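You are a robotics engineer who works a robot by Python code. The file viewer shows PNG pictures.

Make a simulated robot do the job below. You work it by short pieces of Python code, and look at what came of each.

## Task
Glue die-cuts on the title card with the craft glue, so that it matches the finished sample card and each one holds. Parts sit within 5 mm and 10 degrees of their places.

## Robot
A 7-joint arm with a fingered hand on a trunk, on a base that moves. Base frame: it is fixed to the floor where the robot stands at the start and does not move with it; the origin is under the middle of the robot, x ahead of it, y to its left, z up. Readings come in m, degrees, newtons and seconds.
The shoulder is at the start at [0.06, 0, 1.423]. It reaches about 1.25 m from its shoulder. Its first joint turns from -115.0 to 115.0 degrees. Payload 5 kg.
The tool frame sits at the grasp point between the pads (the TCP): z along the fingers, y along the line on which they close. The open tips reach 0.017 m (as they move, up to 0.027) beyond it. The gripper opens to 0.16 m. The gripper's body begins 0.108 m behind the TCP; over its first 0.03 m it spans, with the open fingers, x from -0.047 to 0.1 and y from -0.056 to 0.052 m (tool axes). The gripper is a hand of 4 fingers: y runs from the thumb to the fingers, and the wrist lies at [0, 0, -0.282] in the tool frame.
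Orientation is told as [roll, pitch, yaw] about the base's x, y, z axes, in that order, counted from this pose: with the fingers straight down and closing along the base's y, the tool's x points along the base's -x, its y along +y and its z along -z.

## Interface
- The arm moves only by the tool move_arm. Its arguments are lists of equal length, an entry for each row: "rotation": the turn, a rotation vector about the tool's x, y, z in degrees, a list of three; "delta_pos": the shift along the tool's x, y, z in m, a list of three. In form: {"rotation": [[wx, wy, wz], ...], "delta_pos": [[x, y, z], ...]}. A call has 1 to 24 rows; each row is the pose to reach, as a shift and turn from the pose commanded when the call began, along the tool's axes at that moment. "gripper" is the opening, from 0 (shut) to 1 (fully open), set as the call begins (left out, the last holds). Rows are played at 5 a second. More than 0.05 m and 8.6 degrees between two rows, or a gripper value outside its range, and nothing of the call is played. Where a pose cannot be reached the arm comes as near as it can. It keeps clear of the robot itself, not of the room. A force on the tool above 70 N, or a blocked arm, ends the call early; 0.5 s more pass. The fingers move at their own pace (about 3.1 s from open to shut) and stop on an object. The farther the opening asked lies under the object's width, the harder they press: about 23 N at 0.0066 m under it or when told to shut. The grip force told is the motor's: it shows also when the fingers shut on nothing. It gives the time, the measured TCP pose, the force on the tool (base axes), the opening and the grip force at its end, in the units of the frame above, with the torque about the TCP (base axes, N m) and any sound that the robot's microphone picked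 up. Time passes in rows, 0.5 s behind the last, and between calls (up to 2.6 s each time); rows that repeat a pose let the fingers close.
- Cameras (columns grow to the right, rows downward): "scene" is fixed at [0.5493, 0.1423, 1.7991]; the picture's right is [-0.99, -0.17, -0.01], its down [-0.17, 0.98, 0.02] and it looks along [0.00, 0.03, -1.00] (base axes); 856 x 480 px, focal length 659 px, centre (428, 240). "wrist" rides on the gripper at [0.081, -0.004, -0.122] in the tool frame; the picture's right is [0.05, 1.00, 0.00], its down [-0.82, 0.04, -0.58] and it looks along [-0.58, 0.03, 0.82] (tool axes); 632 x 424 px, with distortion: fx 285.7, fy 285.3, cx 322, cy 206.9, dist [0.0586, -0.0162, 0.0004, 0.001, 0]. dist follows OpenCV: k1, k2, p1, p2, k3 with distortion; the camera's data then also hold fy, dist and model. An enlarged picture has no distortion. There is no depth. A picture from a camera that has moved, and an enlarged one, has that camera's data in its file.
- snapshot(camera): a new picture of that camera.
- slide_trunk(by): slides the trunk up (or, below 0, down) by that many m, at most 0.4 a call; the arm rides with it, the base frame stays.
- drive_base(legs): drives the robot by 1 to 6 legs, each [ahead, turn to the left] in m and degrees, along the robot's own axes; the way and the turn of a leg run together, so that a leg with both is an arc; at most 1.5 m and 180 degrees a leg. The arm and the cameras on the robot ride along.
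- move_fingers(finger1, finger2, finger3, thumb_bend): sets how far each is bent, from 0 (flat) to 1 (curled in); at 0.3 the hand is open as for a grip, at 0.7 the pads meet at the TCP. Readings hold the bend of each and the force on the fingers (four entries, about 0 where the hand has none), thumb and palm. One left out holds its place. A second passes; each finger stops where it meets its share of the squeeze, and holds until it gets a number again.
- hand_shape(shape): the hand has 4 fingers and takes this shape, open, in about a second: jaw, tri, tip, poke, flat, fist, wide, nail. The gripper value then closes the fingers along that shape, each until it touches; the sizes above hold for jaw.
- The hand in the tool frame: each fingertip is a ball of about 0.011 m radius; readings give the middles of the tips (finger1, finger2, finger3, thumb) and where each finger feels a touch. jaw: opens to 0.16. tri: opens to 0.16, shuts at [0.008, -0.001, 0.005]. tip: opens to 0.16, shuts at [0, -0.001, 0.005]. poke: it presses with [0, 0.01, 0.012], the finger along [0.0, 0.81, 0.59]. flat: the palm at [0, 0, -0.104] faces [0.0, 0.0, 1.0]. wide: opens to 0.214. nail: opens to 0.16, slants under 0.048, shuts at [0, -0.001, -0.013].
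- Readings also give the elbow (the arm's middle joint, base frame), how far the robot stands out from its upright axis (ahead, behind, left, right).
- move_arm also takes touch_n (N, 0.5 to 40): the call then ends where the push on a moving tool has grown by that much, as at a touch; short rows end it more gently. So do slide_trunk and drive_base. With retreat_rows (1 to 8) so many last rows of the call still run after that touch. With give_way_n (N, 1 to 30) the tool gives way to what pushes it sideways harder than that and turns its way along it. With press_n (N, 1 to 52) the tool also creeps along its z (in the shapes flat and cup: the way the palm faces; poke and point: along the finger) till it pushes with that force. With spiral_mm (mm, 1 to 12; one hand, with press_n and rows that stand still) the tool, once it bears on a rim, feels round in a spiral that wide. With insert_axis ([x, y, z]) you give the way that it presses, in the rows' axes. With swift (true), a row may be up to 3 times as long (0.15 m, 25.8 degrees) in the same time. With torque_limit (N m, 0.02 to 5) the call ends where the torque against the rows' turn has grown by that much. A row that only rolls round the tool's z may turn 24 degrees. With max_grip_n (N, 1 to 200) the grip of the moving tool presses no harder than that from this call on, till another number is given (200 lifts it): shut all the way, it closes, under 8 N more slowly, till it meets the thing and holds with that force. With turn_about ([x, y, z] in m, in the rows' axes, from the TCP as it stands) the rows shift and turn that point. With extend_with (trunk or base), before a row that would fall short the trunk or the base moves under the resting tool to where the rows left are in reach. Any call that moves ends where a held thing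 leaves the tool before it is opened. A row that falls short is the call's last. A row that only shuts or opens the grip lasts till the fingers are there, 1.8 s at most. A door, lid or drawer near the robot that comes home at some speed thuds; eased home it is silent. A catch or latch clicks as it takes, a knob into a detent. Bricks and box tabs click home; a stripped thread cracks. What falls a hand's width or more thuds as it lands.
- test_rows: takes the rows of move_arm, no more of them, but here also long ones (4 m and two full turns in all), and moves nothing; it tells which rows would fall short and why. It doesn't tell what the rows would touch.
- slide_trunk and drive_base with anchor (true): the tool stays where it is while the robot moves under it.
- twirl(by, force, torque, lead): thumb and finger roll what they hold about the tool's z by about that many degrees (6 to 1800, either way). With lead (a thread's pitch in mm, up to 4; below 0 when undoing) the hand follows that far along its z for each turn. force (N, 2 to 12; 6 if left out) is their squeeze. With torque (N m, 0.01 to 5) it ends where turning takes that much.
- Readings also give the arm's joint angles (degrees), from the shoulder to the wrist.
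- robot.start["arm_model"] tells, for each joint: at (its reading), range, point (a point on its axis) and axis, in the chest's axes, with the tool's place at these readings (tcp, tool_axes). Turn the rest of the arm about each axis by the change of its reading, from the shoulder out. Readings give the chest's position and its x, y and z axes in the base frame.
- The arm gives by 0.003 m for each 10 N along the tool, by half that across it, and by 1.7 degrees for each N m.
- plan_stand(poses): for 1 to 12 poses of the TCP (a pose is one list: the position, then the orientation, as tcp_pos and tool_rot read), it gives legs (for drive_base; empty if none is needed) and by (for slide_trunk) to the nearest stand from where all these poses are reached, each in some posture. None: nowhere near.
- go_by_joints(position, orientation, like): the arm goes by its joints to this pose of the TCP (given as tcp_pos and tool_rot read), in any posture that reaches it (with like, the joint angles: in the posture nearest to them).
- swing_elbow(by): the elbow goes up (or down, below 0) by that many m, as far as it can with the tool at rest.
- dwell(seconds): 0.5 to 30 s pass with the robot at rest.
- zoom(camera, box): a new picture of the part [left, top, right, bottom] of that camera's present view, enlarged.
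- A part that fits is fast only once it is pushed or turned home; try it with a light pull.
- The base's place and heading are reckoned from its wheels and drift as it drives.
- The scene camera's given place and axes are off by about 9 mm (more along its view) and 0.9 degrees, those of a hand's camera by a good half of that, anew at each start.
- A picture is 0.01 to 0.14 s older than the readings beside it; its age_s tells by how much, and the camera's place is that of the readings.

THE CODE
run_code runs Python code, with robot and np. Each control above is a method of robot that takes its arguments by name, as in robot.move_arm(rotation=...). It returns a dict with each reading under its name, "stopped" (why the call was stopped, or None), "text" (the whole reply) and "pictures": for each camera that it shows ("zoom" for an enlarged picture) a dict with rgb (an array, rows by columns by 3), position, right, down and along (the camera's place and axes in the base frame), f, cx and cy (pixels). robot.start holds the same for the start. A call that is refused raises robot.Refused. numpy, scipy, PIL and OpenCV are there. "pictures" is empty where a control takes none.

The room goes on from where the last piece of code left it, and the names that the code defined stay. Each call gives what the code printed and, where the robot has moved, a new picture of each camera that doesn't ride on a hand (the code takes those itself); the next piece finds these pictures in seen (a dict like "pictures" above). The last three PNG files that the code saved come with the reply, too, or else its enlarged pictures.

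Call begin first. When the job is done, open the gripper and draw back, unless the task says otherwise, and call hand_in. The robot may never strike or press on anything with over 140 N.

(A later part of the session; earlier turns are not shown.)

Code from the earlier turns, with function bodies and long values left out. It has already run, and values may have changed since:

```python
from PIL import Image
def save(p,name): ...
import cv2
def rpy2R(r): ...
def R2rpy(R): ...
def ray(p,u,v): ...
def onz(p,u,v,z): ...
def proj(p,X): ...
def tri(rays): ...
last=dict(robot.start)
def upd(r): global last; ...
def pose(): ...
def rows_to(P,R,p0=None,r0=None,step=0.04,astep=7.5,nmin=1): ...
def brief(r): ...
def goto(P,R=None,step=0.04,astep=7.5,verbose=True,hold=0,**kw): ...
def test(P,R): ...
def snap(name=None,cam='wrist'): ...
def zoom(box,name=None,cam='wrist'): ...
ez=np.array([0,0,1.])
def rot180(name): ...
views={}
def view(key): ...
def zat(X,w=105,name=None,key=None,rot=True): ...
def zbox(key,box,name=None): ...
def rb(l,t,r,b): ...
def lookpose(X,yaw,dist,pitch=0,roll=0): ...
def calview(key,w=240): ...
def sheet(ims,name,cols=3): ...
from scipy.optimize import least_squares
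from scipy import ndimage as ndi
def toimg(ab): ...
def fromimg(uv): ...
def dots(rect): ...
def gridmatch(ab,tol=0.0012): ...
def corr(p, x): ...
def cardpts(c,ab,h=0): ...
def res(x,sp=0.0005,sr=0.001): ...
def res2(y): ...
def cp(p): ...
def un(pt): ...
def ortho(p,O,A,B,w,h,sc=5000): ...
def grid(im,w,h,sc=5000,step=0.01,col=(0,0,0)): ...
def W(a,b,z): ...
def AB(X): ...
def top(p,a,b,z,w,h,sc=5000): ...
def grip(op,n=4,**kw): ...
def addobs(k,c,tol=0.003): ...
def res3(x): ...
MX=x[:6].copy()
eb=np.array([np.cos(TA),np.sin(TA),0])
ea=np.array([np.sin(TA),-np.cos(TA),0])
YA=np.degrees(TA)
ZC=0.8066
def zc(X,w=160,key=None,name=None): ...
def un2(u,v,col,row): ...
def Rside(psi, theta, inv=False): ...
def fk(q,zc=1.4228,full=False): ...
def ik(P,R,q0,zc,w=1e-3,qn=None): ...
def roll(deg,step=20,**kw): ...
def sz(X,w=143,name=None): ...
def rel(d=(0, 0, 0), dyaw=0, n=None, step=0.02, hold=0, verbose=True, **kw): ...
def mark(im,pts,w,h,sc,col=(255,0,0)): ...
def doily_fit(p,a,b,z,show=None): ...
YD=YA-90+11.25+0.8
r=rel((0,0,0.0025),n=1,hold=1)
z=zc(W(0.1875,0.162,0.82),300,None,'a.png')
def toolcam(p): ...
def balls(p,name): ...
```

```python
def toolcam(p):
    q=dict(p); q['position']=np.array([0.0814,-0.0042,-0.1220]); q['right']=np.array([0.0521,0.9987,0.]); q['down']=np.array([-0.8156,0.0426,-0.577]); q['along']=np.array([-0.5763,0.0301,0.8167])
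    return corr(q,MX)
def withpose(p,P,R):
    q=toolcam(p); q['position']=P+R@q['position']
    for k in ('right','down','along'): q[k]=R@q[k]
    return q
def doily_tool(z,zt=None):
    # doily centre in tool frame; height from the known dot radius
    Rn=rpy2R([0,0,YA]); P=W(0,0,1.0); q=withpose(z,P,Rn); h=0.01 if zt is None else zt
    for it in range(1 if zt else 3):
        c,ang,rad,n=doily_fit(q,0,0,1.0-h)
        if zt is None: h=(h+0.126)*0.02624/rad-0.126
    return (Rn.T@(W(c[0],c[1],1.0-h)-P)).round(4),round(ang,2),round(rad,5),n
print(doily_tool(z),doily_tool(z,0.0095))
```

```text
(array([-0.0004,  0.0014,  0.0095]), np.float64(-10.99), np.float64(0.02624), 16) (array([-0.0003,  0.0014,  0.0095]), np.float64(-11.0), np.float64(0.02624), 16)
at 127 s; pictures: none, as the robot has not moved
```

```python
def relt(d,**kw): return rel(pose()[1]@np.array(d,float),**kw)
relt((0,0.0018,-0.0007),n=1)
r=grip(0,5,max_grip_n=4); print(r['text'])
z=zoom([172,105,472,306]); print(doily_tool(z))
r=rel((0,0,0.012),n=3,hold=1); print(r['fingertips'],r['finger forces'],r.get('touch'))
z=zoom([172,105,472,306],'a.png'); rot180('a.png'); print(doily_tool(z))
```

```text
t 127.6 pos [0.6986, 0.0405, 0.8307] rot [-0.1, -0.3, -68.0] F [-0.1, -0.6, 0.2] open 0.0736 gf 0.1 stopped None
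t: 129.7
tcp_pos: [0.6986, 0.0406, 0.8311]
tool_rot: [-0.1, -0.3, -68.0]
wrist_force: [1.0, -0.5, 1.3]
mean force: [0.12, 0.15, 0.78]
torque: [-0.03, 0.03, 0.0]
opening: 0.056
finger_force: 4.1
shape: tip
bend: [0.18, 0.56, 0.15, 0.56]
finger forces: [0.0, 3.5, 0.0, 0.0, 3.4, 0.0]
fingertips: [[0.03, 0.1064, 0.0], [0.0, 0.0372, 0.0066], [-0.0298, 0.1085, -0.003], [0.0003, -0.0408, 0.0043]]
touch: [-, [0.0003, 0.0304, 0.0113], -, [0.0003, -0.0318, 0.0109]]
joint angles: [3.0, 69.8, 8.7, 96.3, -31.4, 16.3, 8.3]
elbow: [0.5435, -0.0183, 1.5416]
joints allow a turn about the tool's z of: [240.0, -210.0]
trunk travel left (down, up): [-0.766, 0.224]
robot x, y, heading: [0.001, -0.0023, -0.0]
stands out: [0.828, 0.31, 0.35, 0.35]
chest position: [0.0006, 0.0012, 1.4118]
chest axes: [[1.0, 0.0, -0.0001], [0.0, 1.0, -0.0001], [0.0001, 0.0001, 1.0]]
(array([ 0.0002, -0.001 ,  0.0109]), np.float64(-10.97), np.float64(0.02624), 16)
t 130.9 pos [0.6979, 0.0428, 0.8367] rot [-0.1, -0.3, -68.0] F [-0.2, -0.1, 0.3] open 0.0365 gf 0.0 stopped stopped in row 4: the held thing left the tool; the commanded pose is now the measured one
[[0.0308, 0.1233, -0.0141], [-0.0001, 0.0283, 0.0058], [-0.0305, 0.1226, -0.0141], [0.001, -0.0322, 0.0041]] [0.0, 0.0, 0.0, 0.1, 0.0, 0.0] None
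(array([-0.0004, -0.0013,  0.0184]), np.float64(-11.1), np.float64(0.02624), 13)
at 131 s; pictures: scene, a.png
```

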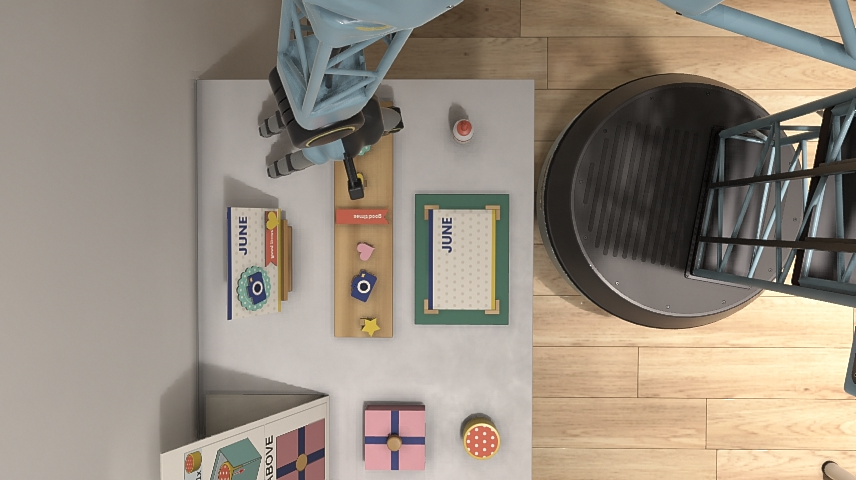

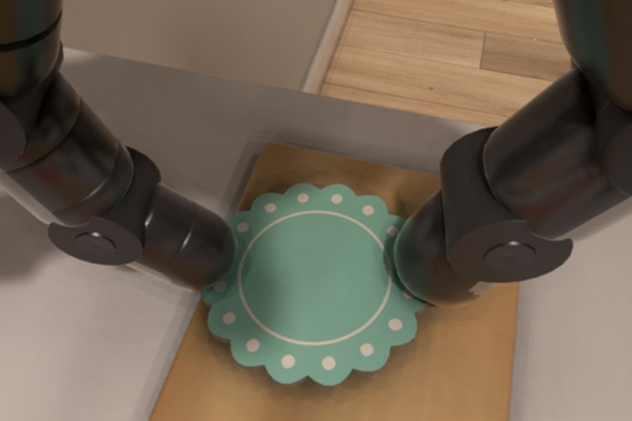

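```python
r=rel((0,0,0.012),n=3,hold=3,gripper=0.074/0.16); print(r['fingertips'])
ZB=[172,105,472,306]
z=zoom(ZB); d=doily_tool(z); print(d)
relt((d[0][0],d[0][1]+0.0004,d[0][2]-0.013),n=3,hold=2)
z=zoom(ZB); d=doily_tool(z); print(d)
relt((d[0][0],d[0][1]+0.0004,d[0][2]-0.0077),n=2,hold=3)
z=zoom(ZB,'a.png'); rot180('a.png'); d=doily_tool(z); print(d,last['finger forces'])
```

```text
t 132.4 pos [0.6988, 0.0422, 0.8496] rot [-0.1, -0.3, -68.0] F [0.0, 0.0, 0.1] open 0.0728 gf 0.1 stopped None
[[0.0302, 0.1251, -0.0151], [0.0001, 0.0476, 0.0056], [-0.0303, 0.1239, -0.0145], [-0.0006, -0.0491, 0.0042]]
(array([ 0.0003, -0.0014,  0.0307]), np.float64(10.99), np.float64(0.02624), 16)
t 133.5 pos [0.6966, 0.0432, 0.8314] rot [-0.1, -0.3, -68.0] F [0.0, -0.5, -0.4] open 0.0731 gf 0.0 stopped None
(array([-0.0008, -0.0003,  0.0128]), np.float64(10.96), np.float64(0.02624), 16)
t 134.6 pos [0.6989, 0.0412, 0.8268] rot [-0.1, -0.3, -68.0] F [0.0, -0.3, 0.6] open 0.0731 gf 0.1 stopped None
(array([ 0.0012, -0.0009,  0.008 ]), np.float64(10.99), np.float64(0.02624), 16) [0.0, 0.0, 0.1, 0.0, 0.0, 0.0]
at 135 s; pictures: scene, a.png
```

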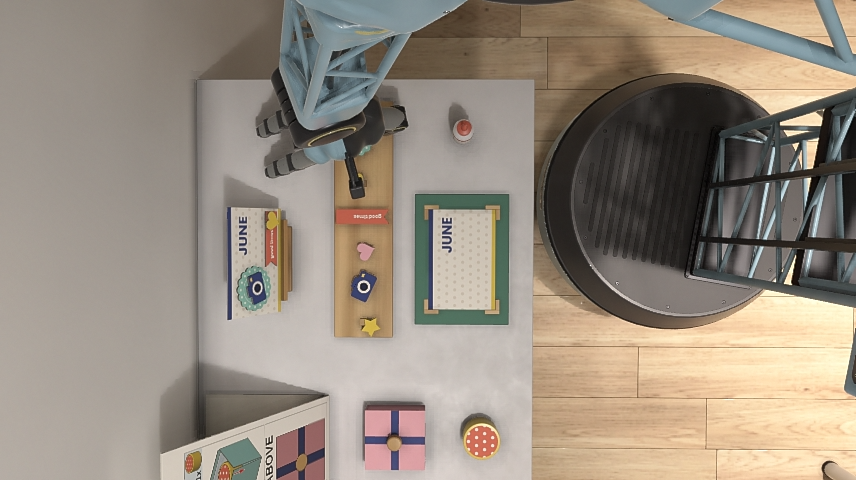

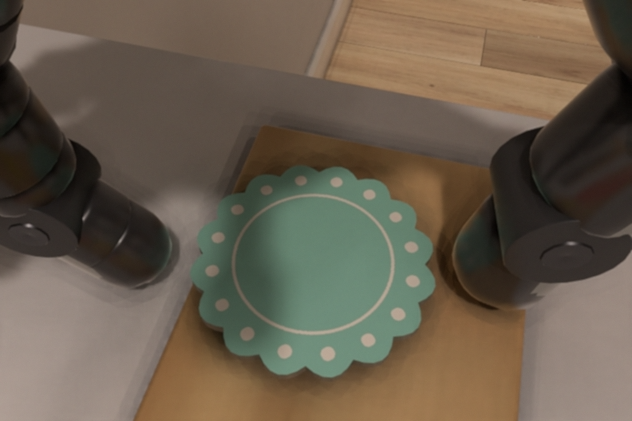

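```python
def hb(r): print('open',r['opening'],'gf',r['finger_force'],'ff',r['finger forces'],'tips',r['fingertips'],'touch',r.get('touch'))
r=grip(0,3,max_grip_n=3); brief(r); hb(r)
z=zoom(ZB); print(doily_tool(z))
r=rel((0,0,0.008),n=3,hold=2); hb(r)
z=zoom(ZB,'a.png'); rot180('a.png'); print(doily_tool(z))
if not r['stopped']:
    r=upd(robot.dwell(seconds=5)); hb(r); z=zoom(ZB); print(doily_tool(z))
```

```text
t 136.5 pos [0.6988, 0.0412, 0.8269] rot [-0.1, -0.3, -68.0] F [-0.4, 0.2, 0.0] open 0.0589 gf 3.2 stopped None
open 0.0589 gf 3.2 ff [0.0, 2.3, 0.1, 0.0, 2.2, 0.1] tips [[0.0296, 0.1112, -0.0046], [-0.0002, 0.039, 0.0057], [-0.0296, 0.1109, -0.0047], [0.0002, -0.0428, 0.0036]] touch [None, [-0.0002, 0.031, 0.0078], None, [-0.0005, -0.0318, 0.0088]]
(array([ 0.0013, -0.0009,  0.0079]), np.float64(11.04), np.float64(0.02624), 16)
t 137.7 pos [0.6977, 0.042, 0.8336] rot [-0.1, -0.3, -68.0] F [0.3, -0.1, 0.5] open 0.0589 gf 2.4 stopped None
open 0.0589 gf 2.4 ff [0.1, 2.3, 0.0, 0.0, 2.1, 0.0] tips [[0.0301, 0.1101, -0.0049], [-0.0002, 0.039, 0.0057], [-0.0299, 0.1115, -0.0047], [0.0002, -0.0428, 0.0036]] touch [None, [0.0001, 0.0305, 0.0079], None, [-0.0002, -0.0325, 0.0075]]
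(array([ 0.0013, -0.0009,  0.0079]), np.float64(11.04), np.float64(0.02624), 16)
open 0.0589 gf 2.8 ff [0.0, 2.4, 0.0, 0.1, 2.2, 0.1] tips [[0.0301, 0.1101, -0.0049], [-0.0002, 0.039, 0.0057], [-0.0299, 0.1115, -0.0047], [0.0002, -0.0428, 0.0036]] touch [None, [-0.0006, 0.0309, 0.008], None, [0.0004, -0.0312, 0.0082]]
(array([ 0.0013, -0.0009,  0.0079]), np.float64(11.05), np.float64(0.02624), 16)
at 143 s; pictures: scene, a.png
```

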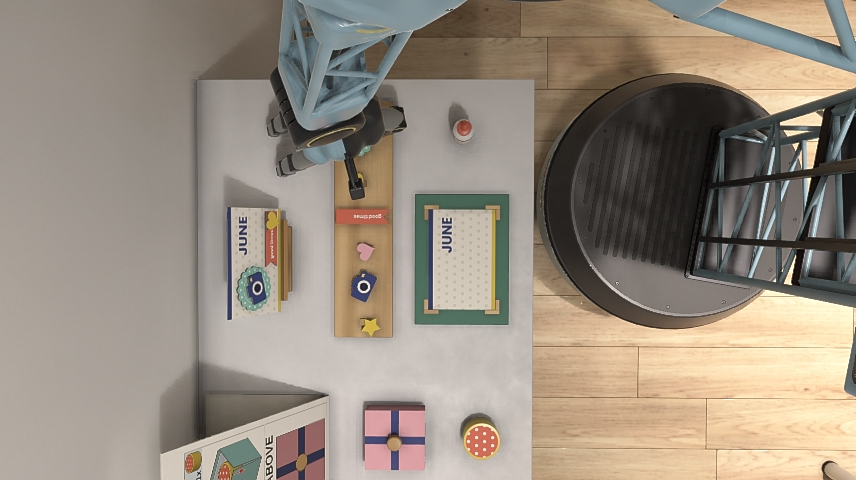

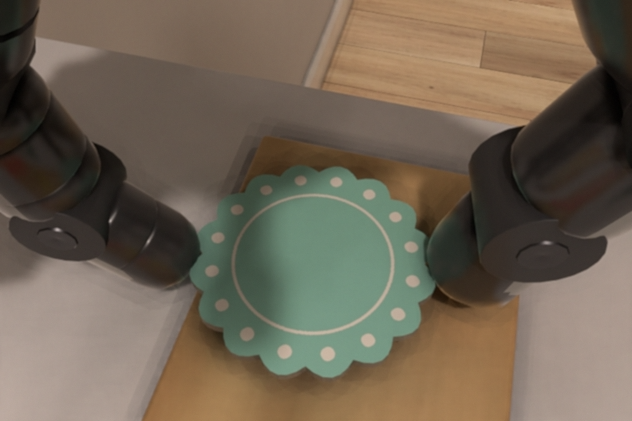

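```python
rel((0,0,0.03),n=3); rel(-0.0*ea+0.0*eb+0.03*ez,n=3,hold=2); hb(last)
z=zc(W(0.19,0.15,0.815),260,'rs','a.png'); print(doily_tool(zoom(ZB)))
Image.fromarray(grid(top(z,0.19,0.15,0.8155,0.1,0.1,6000),.1,.1,6000)).save('b.png')
```

```text
t 143.8 pos [0.6969, 0.0408, 0.8649] rot [-0.1, -0.3, -68.0] F [-0.4, -0.3, -0.4] open 0.0589 gf 3.3 stopped None
t 145.1 pos [0.6981, 0.0411, 0.8931] rot [-0.1, -0.3, -68.0] F [-0.6, 0.0, -0.1] open 0.0589 gf 2.9 stopped None
open 0.0589 gf 2.9 ff [0.0, 2.2, 0.0, 0.0, 2.1, 0.1] tips [[0.0301, 0.1101, -0.0049], [-0.0002, 0.039, 0.0057], [-0.0299, 0.1115, -0.0047], [0.0002, -0.0428, 0.0036]] touch [None, [0.0004, 0.0315, 0.0077], None, [0.0, -0.0322, 0.0075]]
(array([ 0.0013, -0.0009,  0.0079]), np.float64(11.05), np.float64(0.02624), 16)
at 145 s; pictures: scene, a.png, b.png
```

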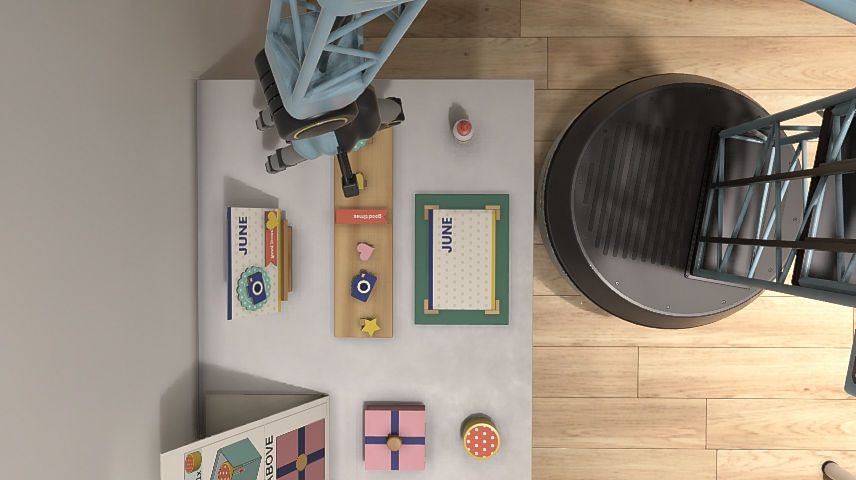

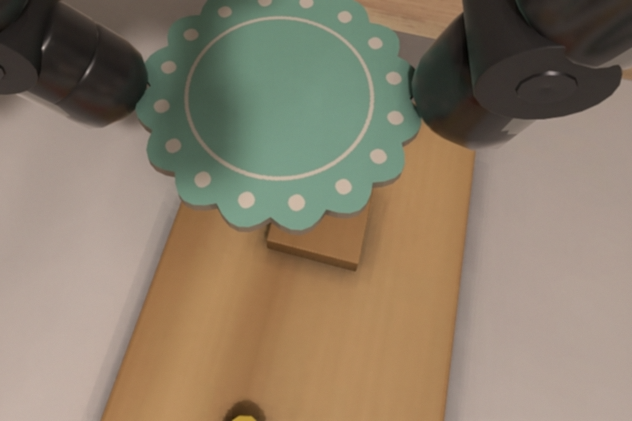

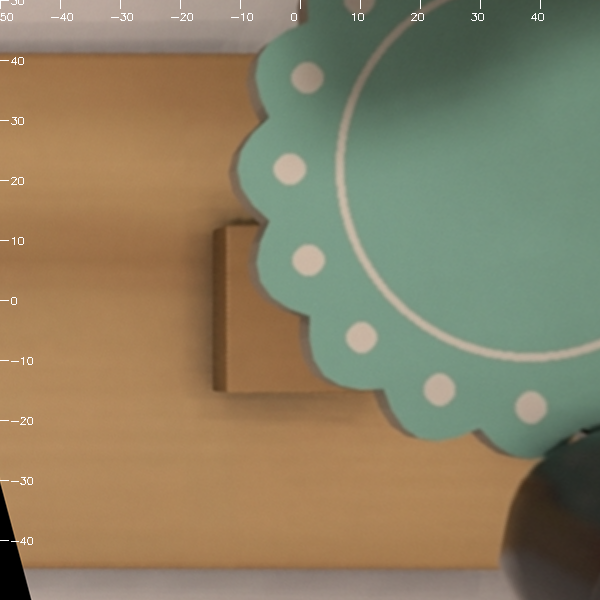

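```python
def Ryaw(y): return rpy2R([0,0,y])
off=np.array([0.0013,-0.0009,0.0079])
Pt=W(0.192,0.150,0.8185)-Ryaw(YD)@off
goto(Pt+[0,0,0.012],[0,0,YD],step=0.02,hold=1)
r=goto(Pt+[0,0,0.0003],[0,0,YD],step=0.003,hold=1,touch_n=1.5); hb(r)
r=grip(0.072,3); hb(r)
print(doily_tool(zoom(ZB)))
rel((0,0,0.04),n=3,hold=1)
z=zc(W(0.19,0.15,0.82),260,'doC','a.png'); print(doily_fit(z,0.19,0.15,0.8185))
```

```text
t 146.2 pos [0.6842, 0.0346, 0.8391] rot [-0.1, -0.3, -68.0] F [0.3, 0.3, 0.2] open 0.0589 gf 3.7 stopped None
t 147.6 pos [0.6887, 0.0346, 0.828] rot [0.2, 0.2, -68.0] F [0.5, 0.2, -0.3] open 0.0589 gf 3.1 stopped None
open 0.0589 gf 3.1 ff [0.0, 2.2, 0.0, 0.1, 2.1, 0.1] tips [[0.0301, 0.1101, -0.0049], [-0.0002, 0.039, 0.0057], [-0.0299, 0.1115, -0.0047], [0.0002, -0.0428, 0.0036]] touch [None, [-0.0004, 0.0311, 0.008], None, [-0.0007, -0.0316, 0.0081]]
open 0.0718 gf 0.0 ff [0.0, 0.0, 0.0, 0.0, 0.1, 0.1] tips [[0.0301, 0.1241, -0.0148], [0.0006, 0.0471, 0.006], [-0.0304, 0.1233, -0.0131], [0.0009, -0.0485, 0.0037]] touch None
(array([ 0.0014, -0.0008,  0.0077]), np.float64(11.06), np.float64(0.02624), 16)
t 150.7 pos [0.6888, 0.0351, 0.8665] rot [0.2, 0.2, -68.0] F [-0.9, 0.3, -0.8] open 0.0718 gf 0.0 stopped None
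(array([0.19180019, 0.15206859]), np.float64(0.4882901514687744), np.float64(0.026228534377634366), 16)
at 151 s; pictures: scene, a.png
```

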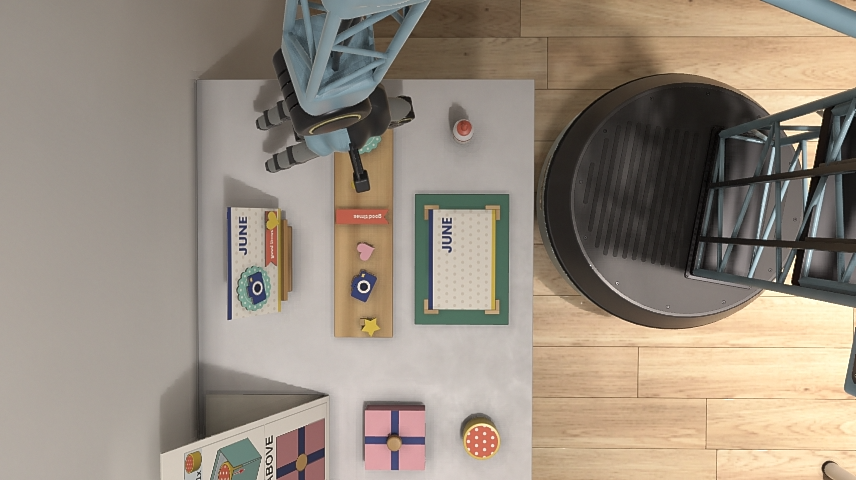

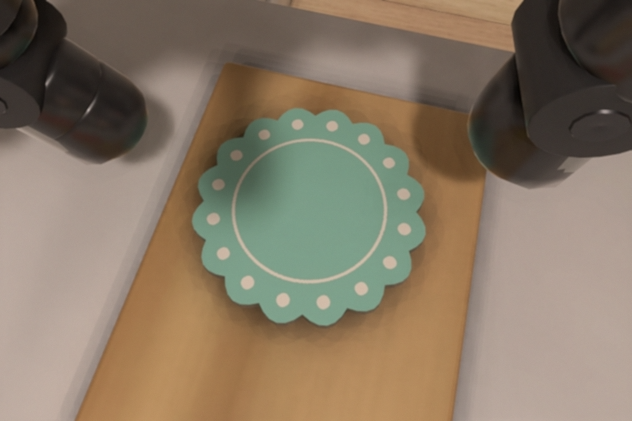

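```python
DO=np.array([0.1918,0.1512])
PSI=YA+90
goto(W(0.20,0.12,1.0),[0,0,YA-90],verbose=False)
upd(robot.hand_shape(shape='jaw'))
goto(W(0.28,0.0,1.0),Rside(PSI,30,True),gripper=0.07/0.16); print(last['joint angles'],last['elbow'])
roll(180)
print(test(W(0.28,0.0,0.90),Rside(PSI,0)))
print(test(W(0.196,0.0,0.848),Rside(PSI,0)))
print(last['text'])
```

```text
t 155.3 pos [0.5541, -0.0739, 1.0033] rot [0.4, 59.9, -79.7] F [0.2, -0.2, 0.3] open 0.0718 gf 1.1 stopped None
[62.0, 76.2, 40.1, 101.5, 1.4, 55.1, -43.8] [0.3144, -0.4234, 1.4995]
t 157.6 pos [0.5528, -0.0746, 1.0032] rot [0.9, -59.8, 98.7] F [-0.3, -0.1, 0.1] open 0.0709 gf 0.0 stopped None
[29.5, 65.0, -1.2, 101.5, 46.0, 69.7, 100.8]
every row is in reach
fingertips at the last pose, as now bent (base frame): [[0.508, -0.08, 0.869], [0.508, -0.08, 0.899], [0.507, -0.08, 0.929], [0.601, -0.065, 0.9]]
every row is in reach
fingertips at the last pose, as now bent (base frame): [[0.493, 0.003, 0.817], [0.493, 0.003, 0.847], [0.492, 0.002, 0.877], [0.586, 0.018, 0.848]]
t: 157.6
tcp_pos: [0.5528, -0.0746, 1.0032]
tool_rot: [0.9, -59.8, 98.7]
wrist_force: [-0.3, -0.1, 0.1]
torque: [-0.03, 0.0, -0.01]
opening: 0.0709
finger_force: 0.0
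shape: jaw
bend: [0.52, 0.53, 0.52, 0.52]
finger forces: [0.0, 0.0, 0.0, 0.0, 0.1, 0.0]
fingertips: [[0.0297, 0.0456, 0.006], [-0.0003, 0.0449, 0.0054], [-0.0307, 0.0461, 0.0063], [0.0005, -0.0489, 0.0033]]
joint angles: [29.5, 65.0, -1.2, 101.5, 46.0, 69.7, 100.8]
elbow: [0.4686, -0.2322, 1.5829]
joints allow a turn about the tool's z of: [80.0, -350.0]
trunk travel left (down, up): [-0.766, 0.224]
robot x, y, heading: [0.001, -0.0023, -0.0]
stands out: [0.652, 0.31, 0.35, 0.376]
chest position: [0.0002, 0.0014, 1.4115]
chest axes: [[1.0, 0.0, 0.0002], [0.0, 1.0, 0.0003], [-0.0002, -0.0003, 1.0]]
at 158 s; pictures: scene
```

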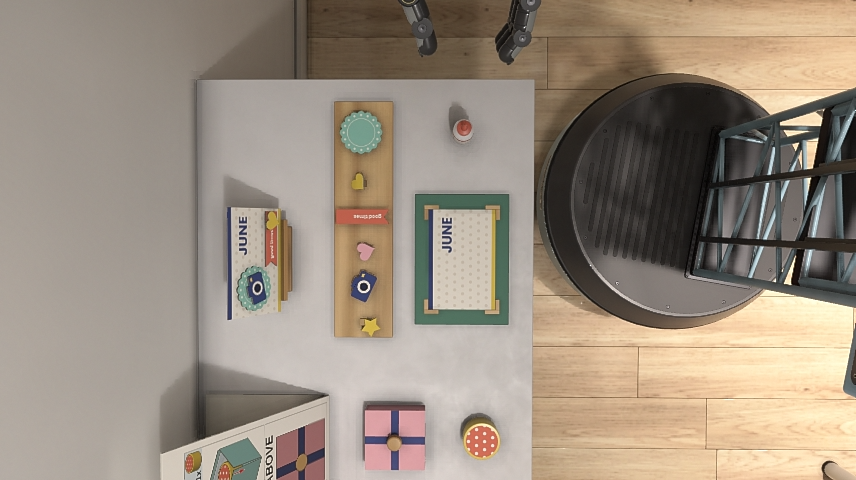

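```python
RB=Rside(PSI,0)
goto(W(0.27,0.0,0.92),RB); print(last['joint angles'])
goto(W(0.25,0.0,0.856),RB,step=0.015,hold=2,touch_n=4); print(last['joint angles'],last['elbow'],pose()[1].round(3))
snap('a.png'); rot180('a.png')
z=sz(W(0.22,0,0.85),200,'b.png')
```

```text
t 159.0 pos [0.5519, -0.0682, 0.9187] rot [-155.6, -89.6, -103.7] F [0.5, 0.3, -1.4] open 0.0709 gf 0.0 stopped None
[36.2, 91.6, 5.1, 75.5, 43.3, 96.4, 102.3]
t 162.1 pos [0.5486, -0.0467, 0.8561] rot [-79.1, -89.8, 179.3] F [0.7, 0.2, -0.6] open 0.0709 gf 0.0 stopped None
[35.1, 98.4, 5.4, 69.5, 44.0, 94.9, 102.0] [0.4609, -0.278, 1.2964] [[ 0.003 -0.984 -0.177]
 [-0.    -0.177  0.984]
 [-1.    -0.003 -0.001]]
at 162 s; pictures: scene, a.png, b.png
```

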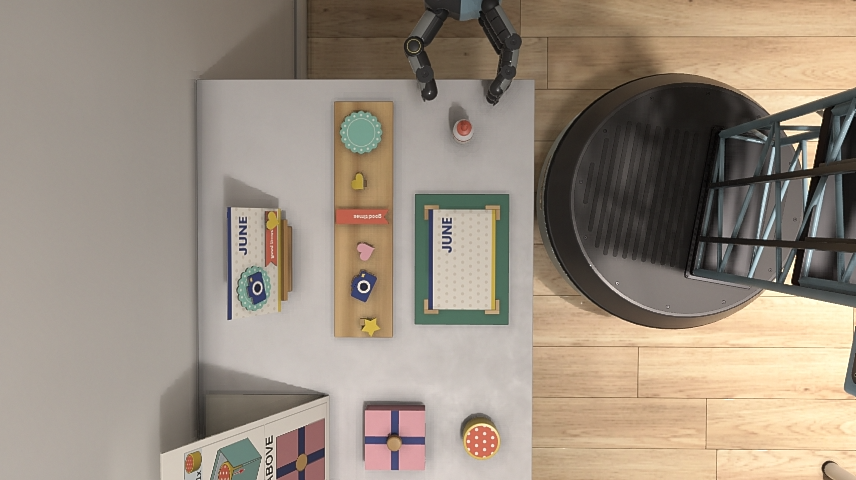

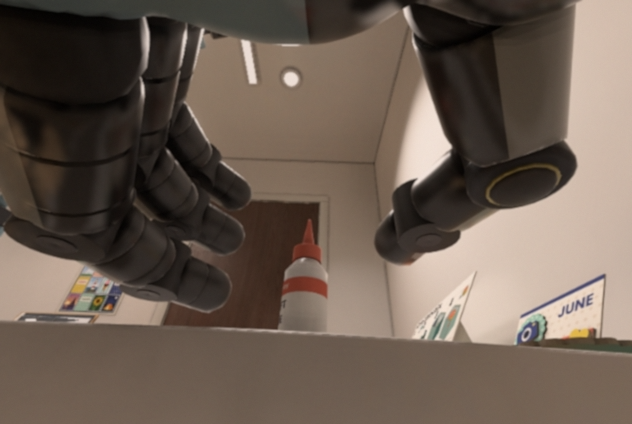

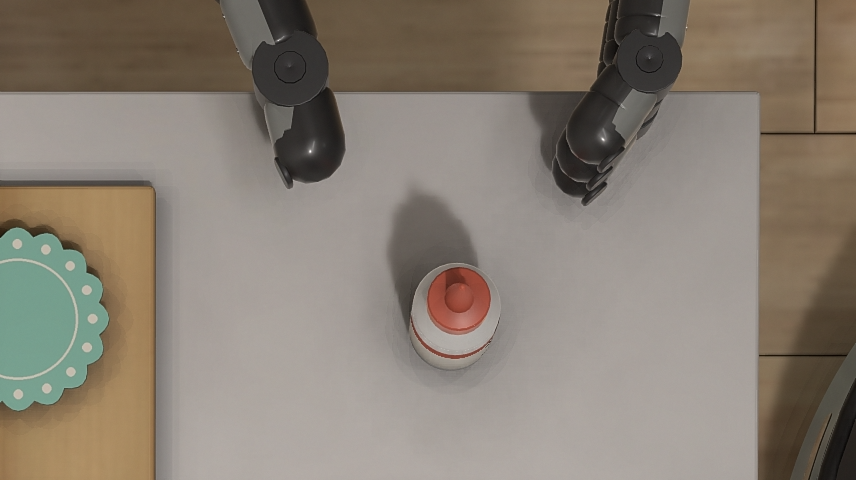

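```python
BA,BB=0.1907,0.0002
r=goto(W(BA+0.0045,BB,0.853),RB,step=0.01,hold=1,touch_n=3); hb(r)
r=goto(W(BA+0.0045,BB,0.847),RB,step=0.002,hold=2,touch_n=2); hb(r); print(AB(pose()[0]),pose()[1].round(3))
snap('a.png'); rot180('a.png')
z=sz(W(0.2,0,0.85),143,'b.png')
```

```text
t 164.7 pos [0.5388, 0.0049, 0.8537] rot [-71.6, -89.8, 171.6] F [0.3, 0.3, -0.5] open 0.0709 gf 0.1 stopped None
open 0.0709 gf 0.1 ff [0.1, 0.0, 0.0, 0.0, 0.0, 0.0] tips [[0.0297, 0.0456, 0.006], [-0.0003, 0.0449, 0.0054], [-0.0307, 0.0461, 0.0063], [0.0005, -0.0489, 0.0033]] touch None
t 166.1 pos [0.537, 0.0037, 0.8462] rot [-71.3, -89.8, 171.3] F [-0.1, 0.1, -0.4] open 0.0709 gf 0.1 stopped None
open 0.0709 gf 0.1 ff [0.1, 0.0, 0.0, 0.0, 0.1, 0.0] tips [[0.0297, 0.0456, 0.006], [-0.0003, 0.0449, 0.0054], [-0.0307, 0.0461, 0.0063], [0.0005, -0.0489, 0.0033]] touch None
[ 0.19682758 -0.00141495  0.8462    ] [[ 0.003 -0.985 -0.174]
 [-0.001 -0.174  0.985]
 [-1.    -0.003 -0.001]]
at 166 s; pictures: scene, a.png, b.png
```

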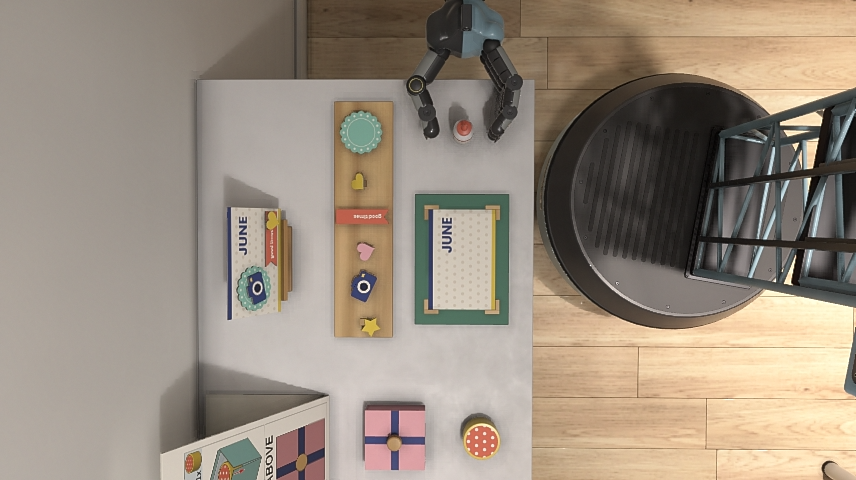

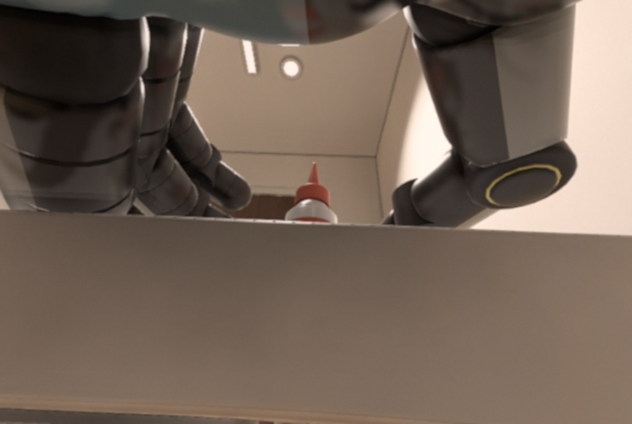

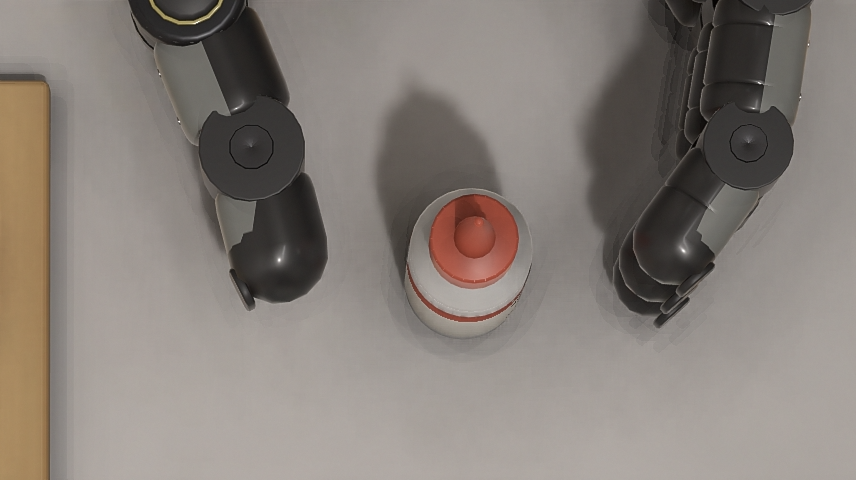

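```python
r=grip(0,4,max_grip_n=4); brief(r); hb(r)
PB=pose()[0].copy()
z=sz(W(0.2,0,0.85),143,'a.png')
r=rel((0,0,0.02),n=4,hold=1); hb(r)
z=sz(W(0.2,0,0.87),143,'b.png'); snap('c.png'); rot180('c.png')
```

```text
t 169.0 pos [0.5372, 0.0037, 0.8463] rot [69.2, -89.8, 31.0] F [0.0, 0.9, 0.3] open 0.0243 gf 4.1 stopped None
open 0.0243 gf 4.1 ff [1.0, 1.6, 1.5, 0.0, 4.4, 0.0] tips [[0.0306, 0.0246, 0.0057], [0.0004, 0.0234, 0.006], [-0.0298, 0.0195, 0.0054], [0.0005, -0.0258, 0.0036]] touch [[0.0303, 0.0136, 0.0059], [0.0001, 0.0143, 0.0056], [-0.0301, 0.0101, 0.0045], [0.0, -0.0154, 0.0053]]
t 170.2 pos [0.5362, 0.0058, 0.8657] rot [66.7, -89.7, 33.3] F [-0.2, -0.2, 0.2] open 0.0243 gf 3.7 stopped None
open 0.0243 gf 3.7 ff [1.2, 1.6, 1.6, 0.1, 4.4, 0.0] tips [[0.0306, 0.0246, 0.0057], [0.0004, 0.0234, 0.006], [-0.0298, 0.0195, 0.0054], [0.0005, -0.0258, 0.0036]] touch [[0.0299, 0.0132, 0.0062], [-0.0003, 0.014, 0.0058], [-0.03, 0.0086, 0.0048], [0.0, -0.0159, 0.0052]]
at 170 s; pictures: scene, a.png, b.png, c.png
```

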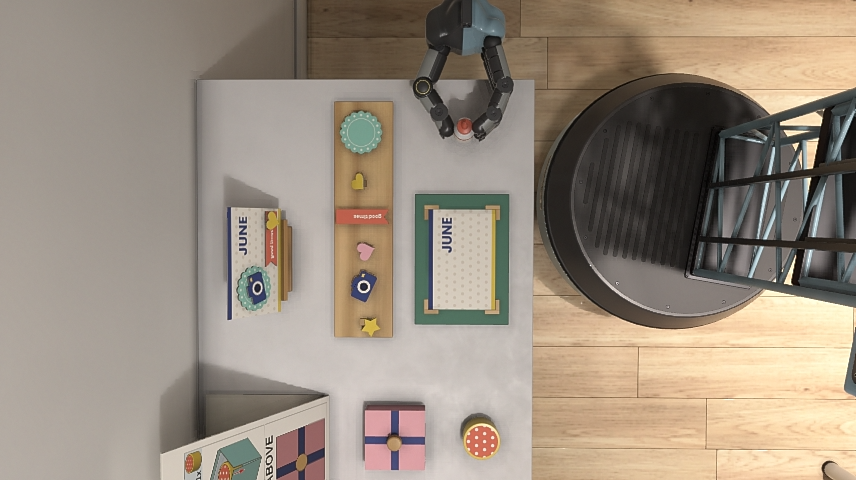

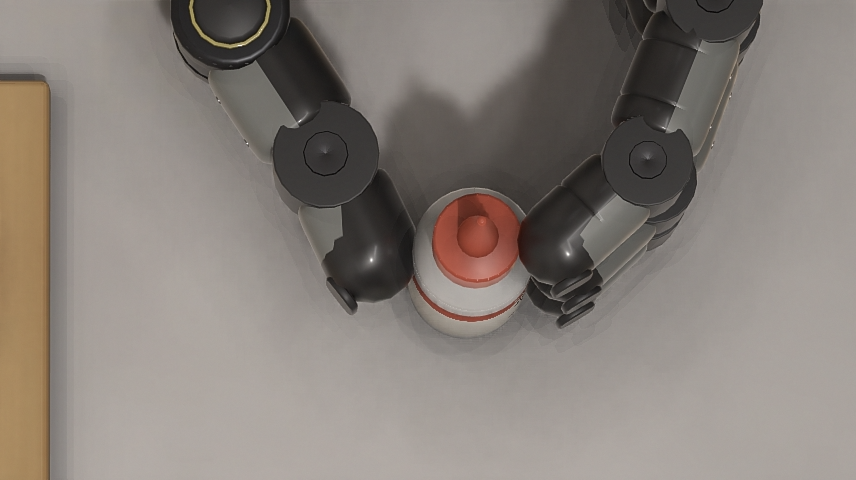

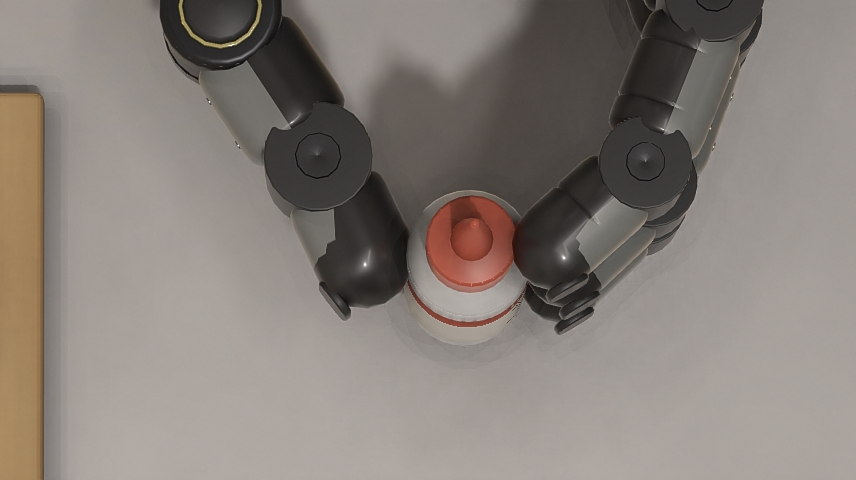

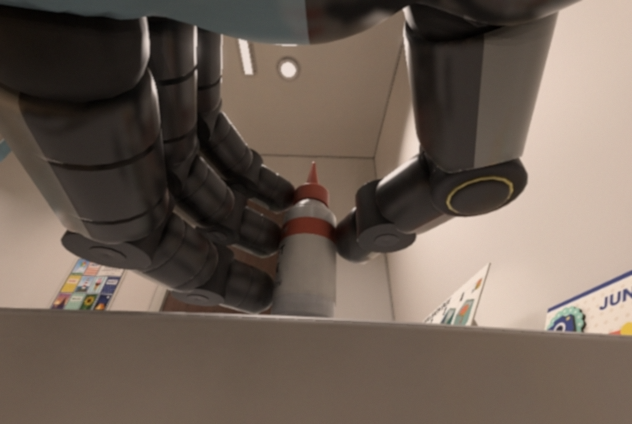

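```python
goto(W(0.20,0,0.97),RB,step=0.025)
NB=[266,215,371,285]
z=zoom(NB,'a.png'); rot180('a.png'); NZ0=z
NOZ=np.array([-0.0582,-0.0008,0.0052]); print(proj(toolcam(z),NOZ),[631,420]-proj(toolcam(z),NOZ)[0])
TH=22
Ru=Rside(PSI,TH); RI=Rside(PSI,TH,True)
tipP=W(-0.0367,0.0042,1.02)
goto(tipP-Ru@NOZ,Ru,step=0.03); hb(last); print(last['joint angles'],last['elbow'])
print(robot.test_rows(rotation=[[0,0,-20*(i+1)] for i in range(9)],delta_pos=[[0,0,0]]*9)['text'])
```

```text
t 171.6 pos [0.541, -0.0014, 0.9688] rot [-104.6, -89.7, -155.9] F [0.7, 0.0, -0.3] open 0.024 gf 4.0 stopped None
[[313.72038638 282.32032841]] [317.27961362 137.67967159]
t 173.7 pos [0.5051, 0.2086, 0.9692] rot [0.4, -68.1, 100.1] F [0.8, -0.3, -1.1] open 0.0238 gf 4.3 stopped None
open 0.0238 gf 4.3 ff [1.4, 1.5, 1.2, 0.1, 3.9, 0.0] tips [[0.0303, 0.0231, 0.0059], [0.0004, 0.0234, 0.006], [-0.0301, 0.019, 0.0068], [0.0005, -0.0258, 0.0036]] touch [[0.0306, 0.014, 0.0047], [0.0007, 0.0144, 0.0057], [-0.0298, 0.0085, 0.0058], [0.0003, -0.0159, 0.0065]]
[20.4, 72.2, 15.2, 113.9, 63.7, 52.6, 91.8] [0.5201, -0.1585, 1.5232]
every row is in reach
fingertips at the last pose, as now bent (base frame): [[0.522, 0.23, 0.995], [0.524, 0.218, 0.968], [0.522, 0.208, 0.939], [0.476, 0.208, 0.968]]
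at 174 s; pictures: scene, a.png
```

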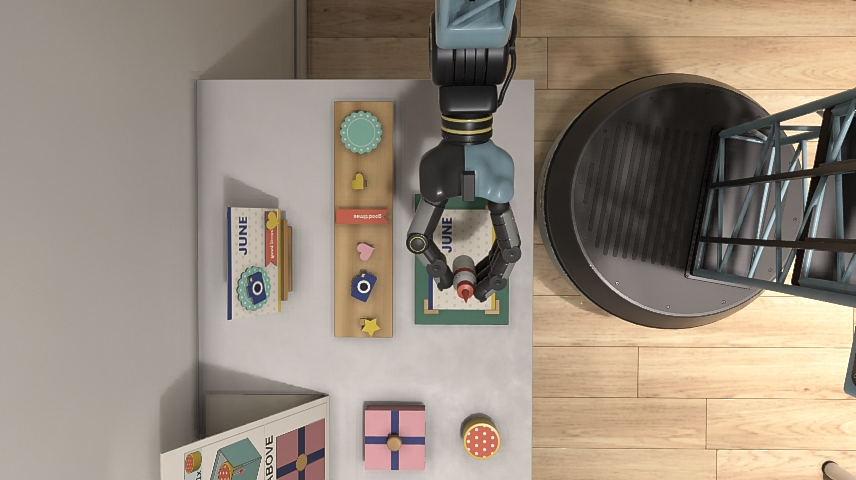

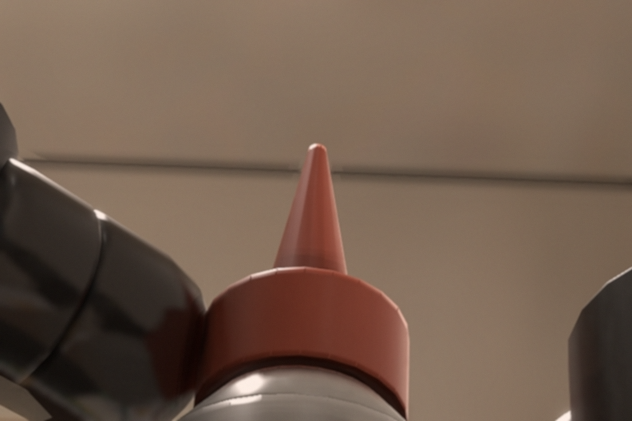

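```python
NOZ=np.array([-0.0578,-0.0008,0.0058])
def nozP(a,b,z): return W(a,b,z)-RI@NOZ
P=nozP(-0.0367,0.0042,0.9); P[2]=0.96
goto(P,Ru,verbose=False)
roll(-180,step=15); hb(last)
goto(nozP(-0.0367,0.0042,ZC+0.015),RI,step=0.02,hold=2); hb(last); print(last['joint angles'],last['elbow'])
snap('b.png'); rot180('b.png')
z=zoom(NB,'a.png'); rot180('a.png')
```

```text
t 177.6 pos [0.4978, 0.2504, 0.9606] rot [0.1, 67.9, -79.7] F [-0.7, 0.5, 0.1] open 0.0238 gf 4.4 stopped None
[44.8, 90.1, 44.4, 114.4, 15.4, 26.1, -50.1]
open 0.0238 gf 4.4 ff [1.3, 1.3, 1.1, 0.0, 3.8, 0.0] tips [[0.0303, 0.0231, 0.0059], [0.0004, 0.0234, 0.006], [-0.0301, 0.019, 0.0068], [0.0005, -0.0258, 0.0036]] touch [[0.0297, 0.0139, 0.0049], [-0.0004, 0.0139, 0.0055], [-0.0298, 0.0096, 0.0066], [-0.0001, -0.0158, 0.0058]]
t 179.2 pos [0.4972, 0.2502, 0.8783] rot [-0.1, 68.0, -80.1] F [0.2, -0.2, -0.8] open 0.0238 gf 3.7 stopped None
open 0.0238 gf 3.7 ff [1.3, 1.3, 1.2, 0.1, 3.8, 0.0] tips [[0.0303, 0.0231, 0.0059], [0.0004, 0.0234, 0.006], [-0.0301, 0.019, 0.0068], [0.0005, -0.0258, 0.0036]] touch [[0.0304, 0.0141, 0.0056], [0.0003, 0.0145, 0.0053], [-0.03, 0.0088, 0.0063], [-0.0001, -0.0159, 0.0062]]
[43.2, 97.8, 41.2, 106.2, 12.9, 27.9, -52.8] [0.4353, -0.3159, 1.3114]
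at 179 s; pictures: scene, b.png, a.png
```

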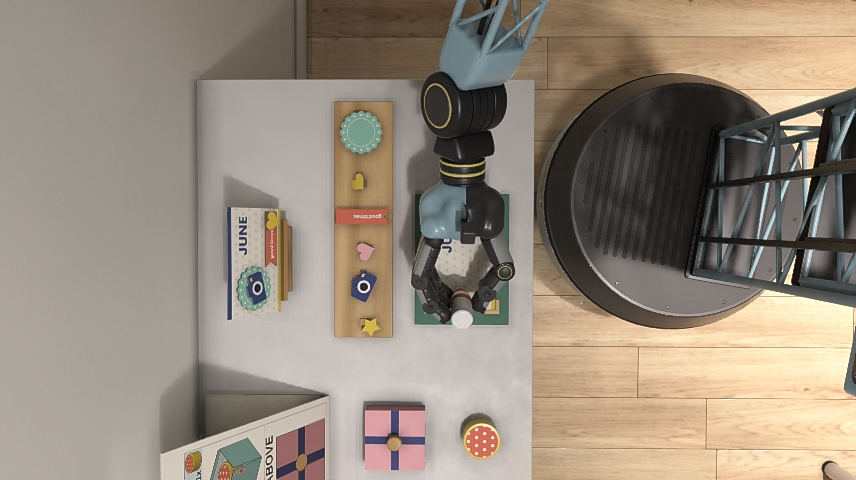

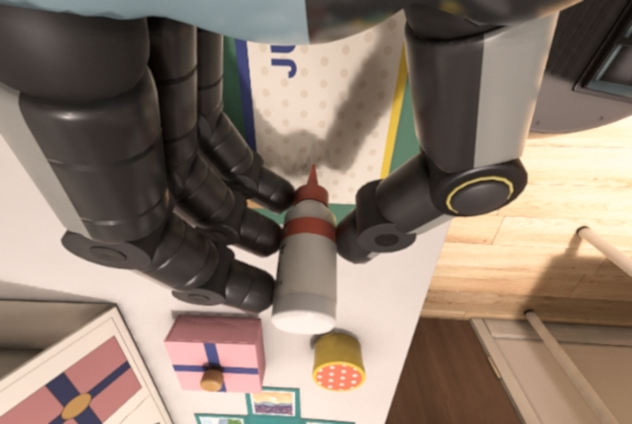

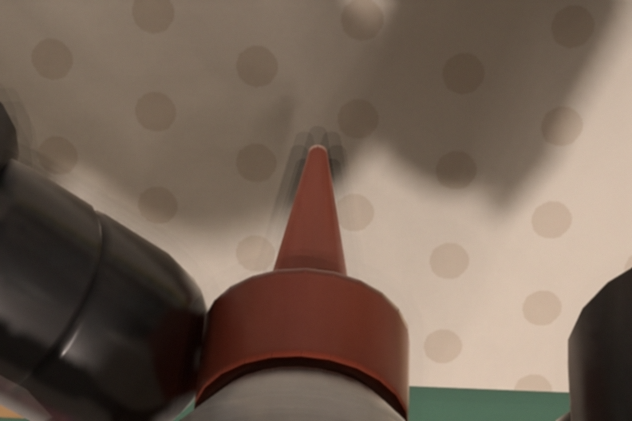

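```python
goto(nozP(-0.0367,0.0042,ZC+0.0045),RI,step=0.004,hold=1)
NB2=[266,225,371,295]
def still(n=1,**kw): return upd(robot.move_arm(rotation=[[0,0,0]]*n,delta_pos=[[0,0,0]]*n,**kw))
def squeeze(F,n=1):
    t0=last['t']; r=still(n,max_grip_n=F); print('sq',F,'t',round(r['t']-t0,2),r['opening'],r['finger_force'],r['finger forces'],r['stopped'],r.get('sound'))
    im=zoom(NB2)['rgb']
    r=still(1,max_grip_n=4); print('  rel t',round(r['t']-t0,2),r['opening'],r['finger_force'],r['finger forces'])
    return im,zoom(NB2)['rgb']
i0=zoom(NB2)['rgb']
i1,i2=squeeze(8,2)
sheet([i0,i1,i2],'a.png',3)
```

```text
t 180.2 pos [0.5022, 0.2521, 0.8666] rot [-0.1, 68.0, -80.1] F [0.3, -0.1, -0.1] open 0.0238 gf 3.9 stopped None
sq 8 t 0.7 0.0231 7.9 [2.6, 2.2, 2.5, 0.0, 7.0, 0.0] None None
  rel t 1.4 0.0244 4.2 [1.6, 1.9, 1.5, 0.0, 5.0, 0.1]
at 182 s; pictures: scene, a.png
```

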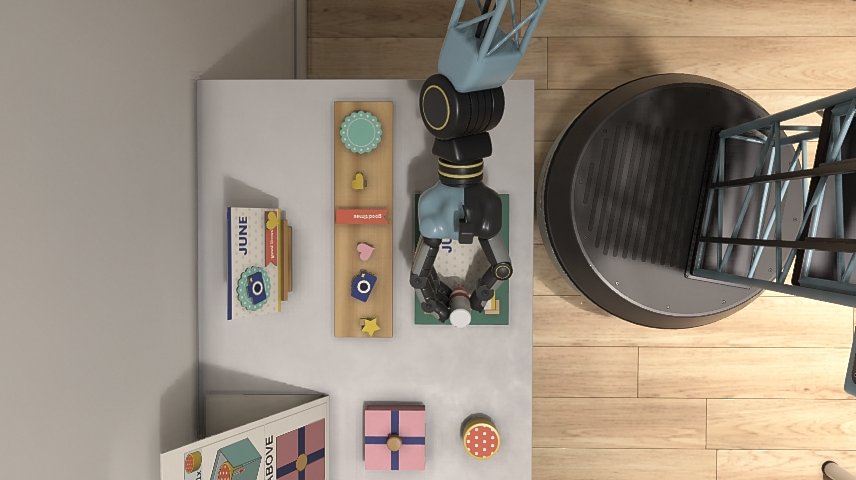

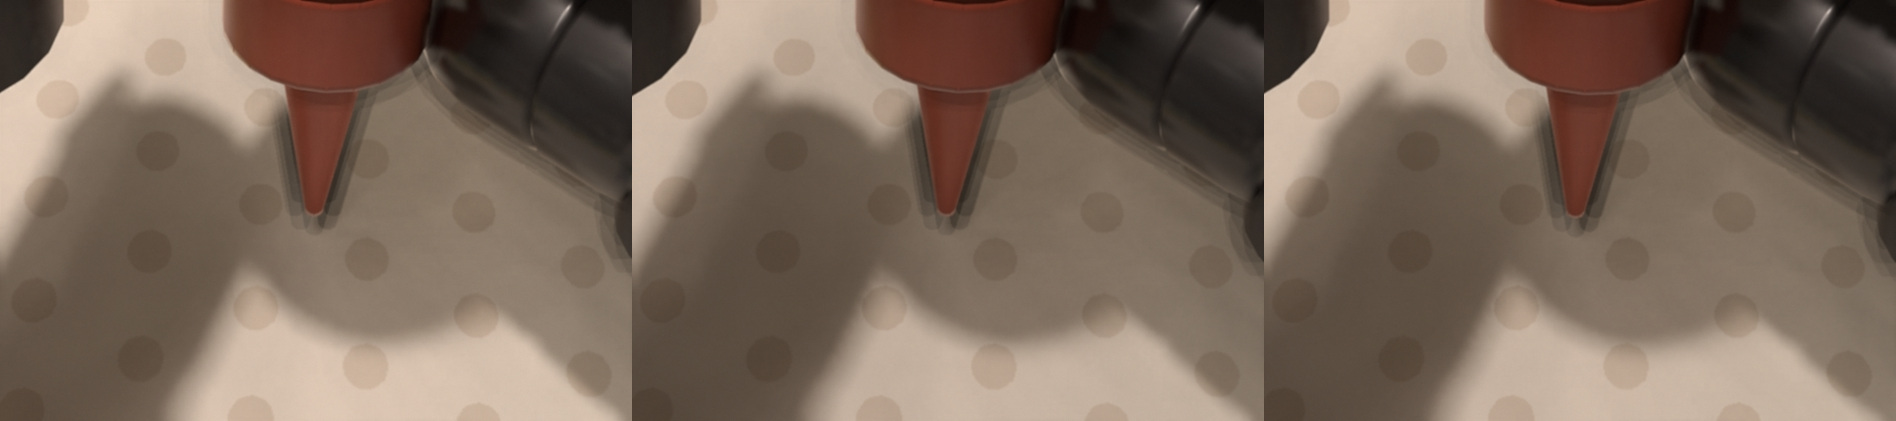

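```python
i1,i2=squeeze(13,3)
sheet([i1,i2],'a.png',2); hb(last)
```

```text
sq 13 t 0.7 0.0227 12.5 [3.7, 3.9, 3.9, 0.1, 11.6, 0.1] None None
  rel t 1.4 0.0227 4.6 [2.1, 2.4, 2.2, 0.0, 6.8, 0.0]
open 0.0227 gf 4.6 ff [2.1, 2.4, 2.2, 0.0, 6.8, 0.0] tips [[0.0295, 0.0231, 0.0061], [0.0001, 0.0224, 0.0064], [-0.0297, 0.0184, 0.0061], [0.0, -0.0257, 0.0046]] touch [[0.0303, 0.0134, 0.0052], [0.0006, 0.0137, 0.0048], [-0.0296, 0.0091, 0.0064], [0.0006, -0.0153, 0.0054]]
at 183 s; pictures: scene, a.png
```

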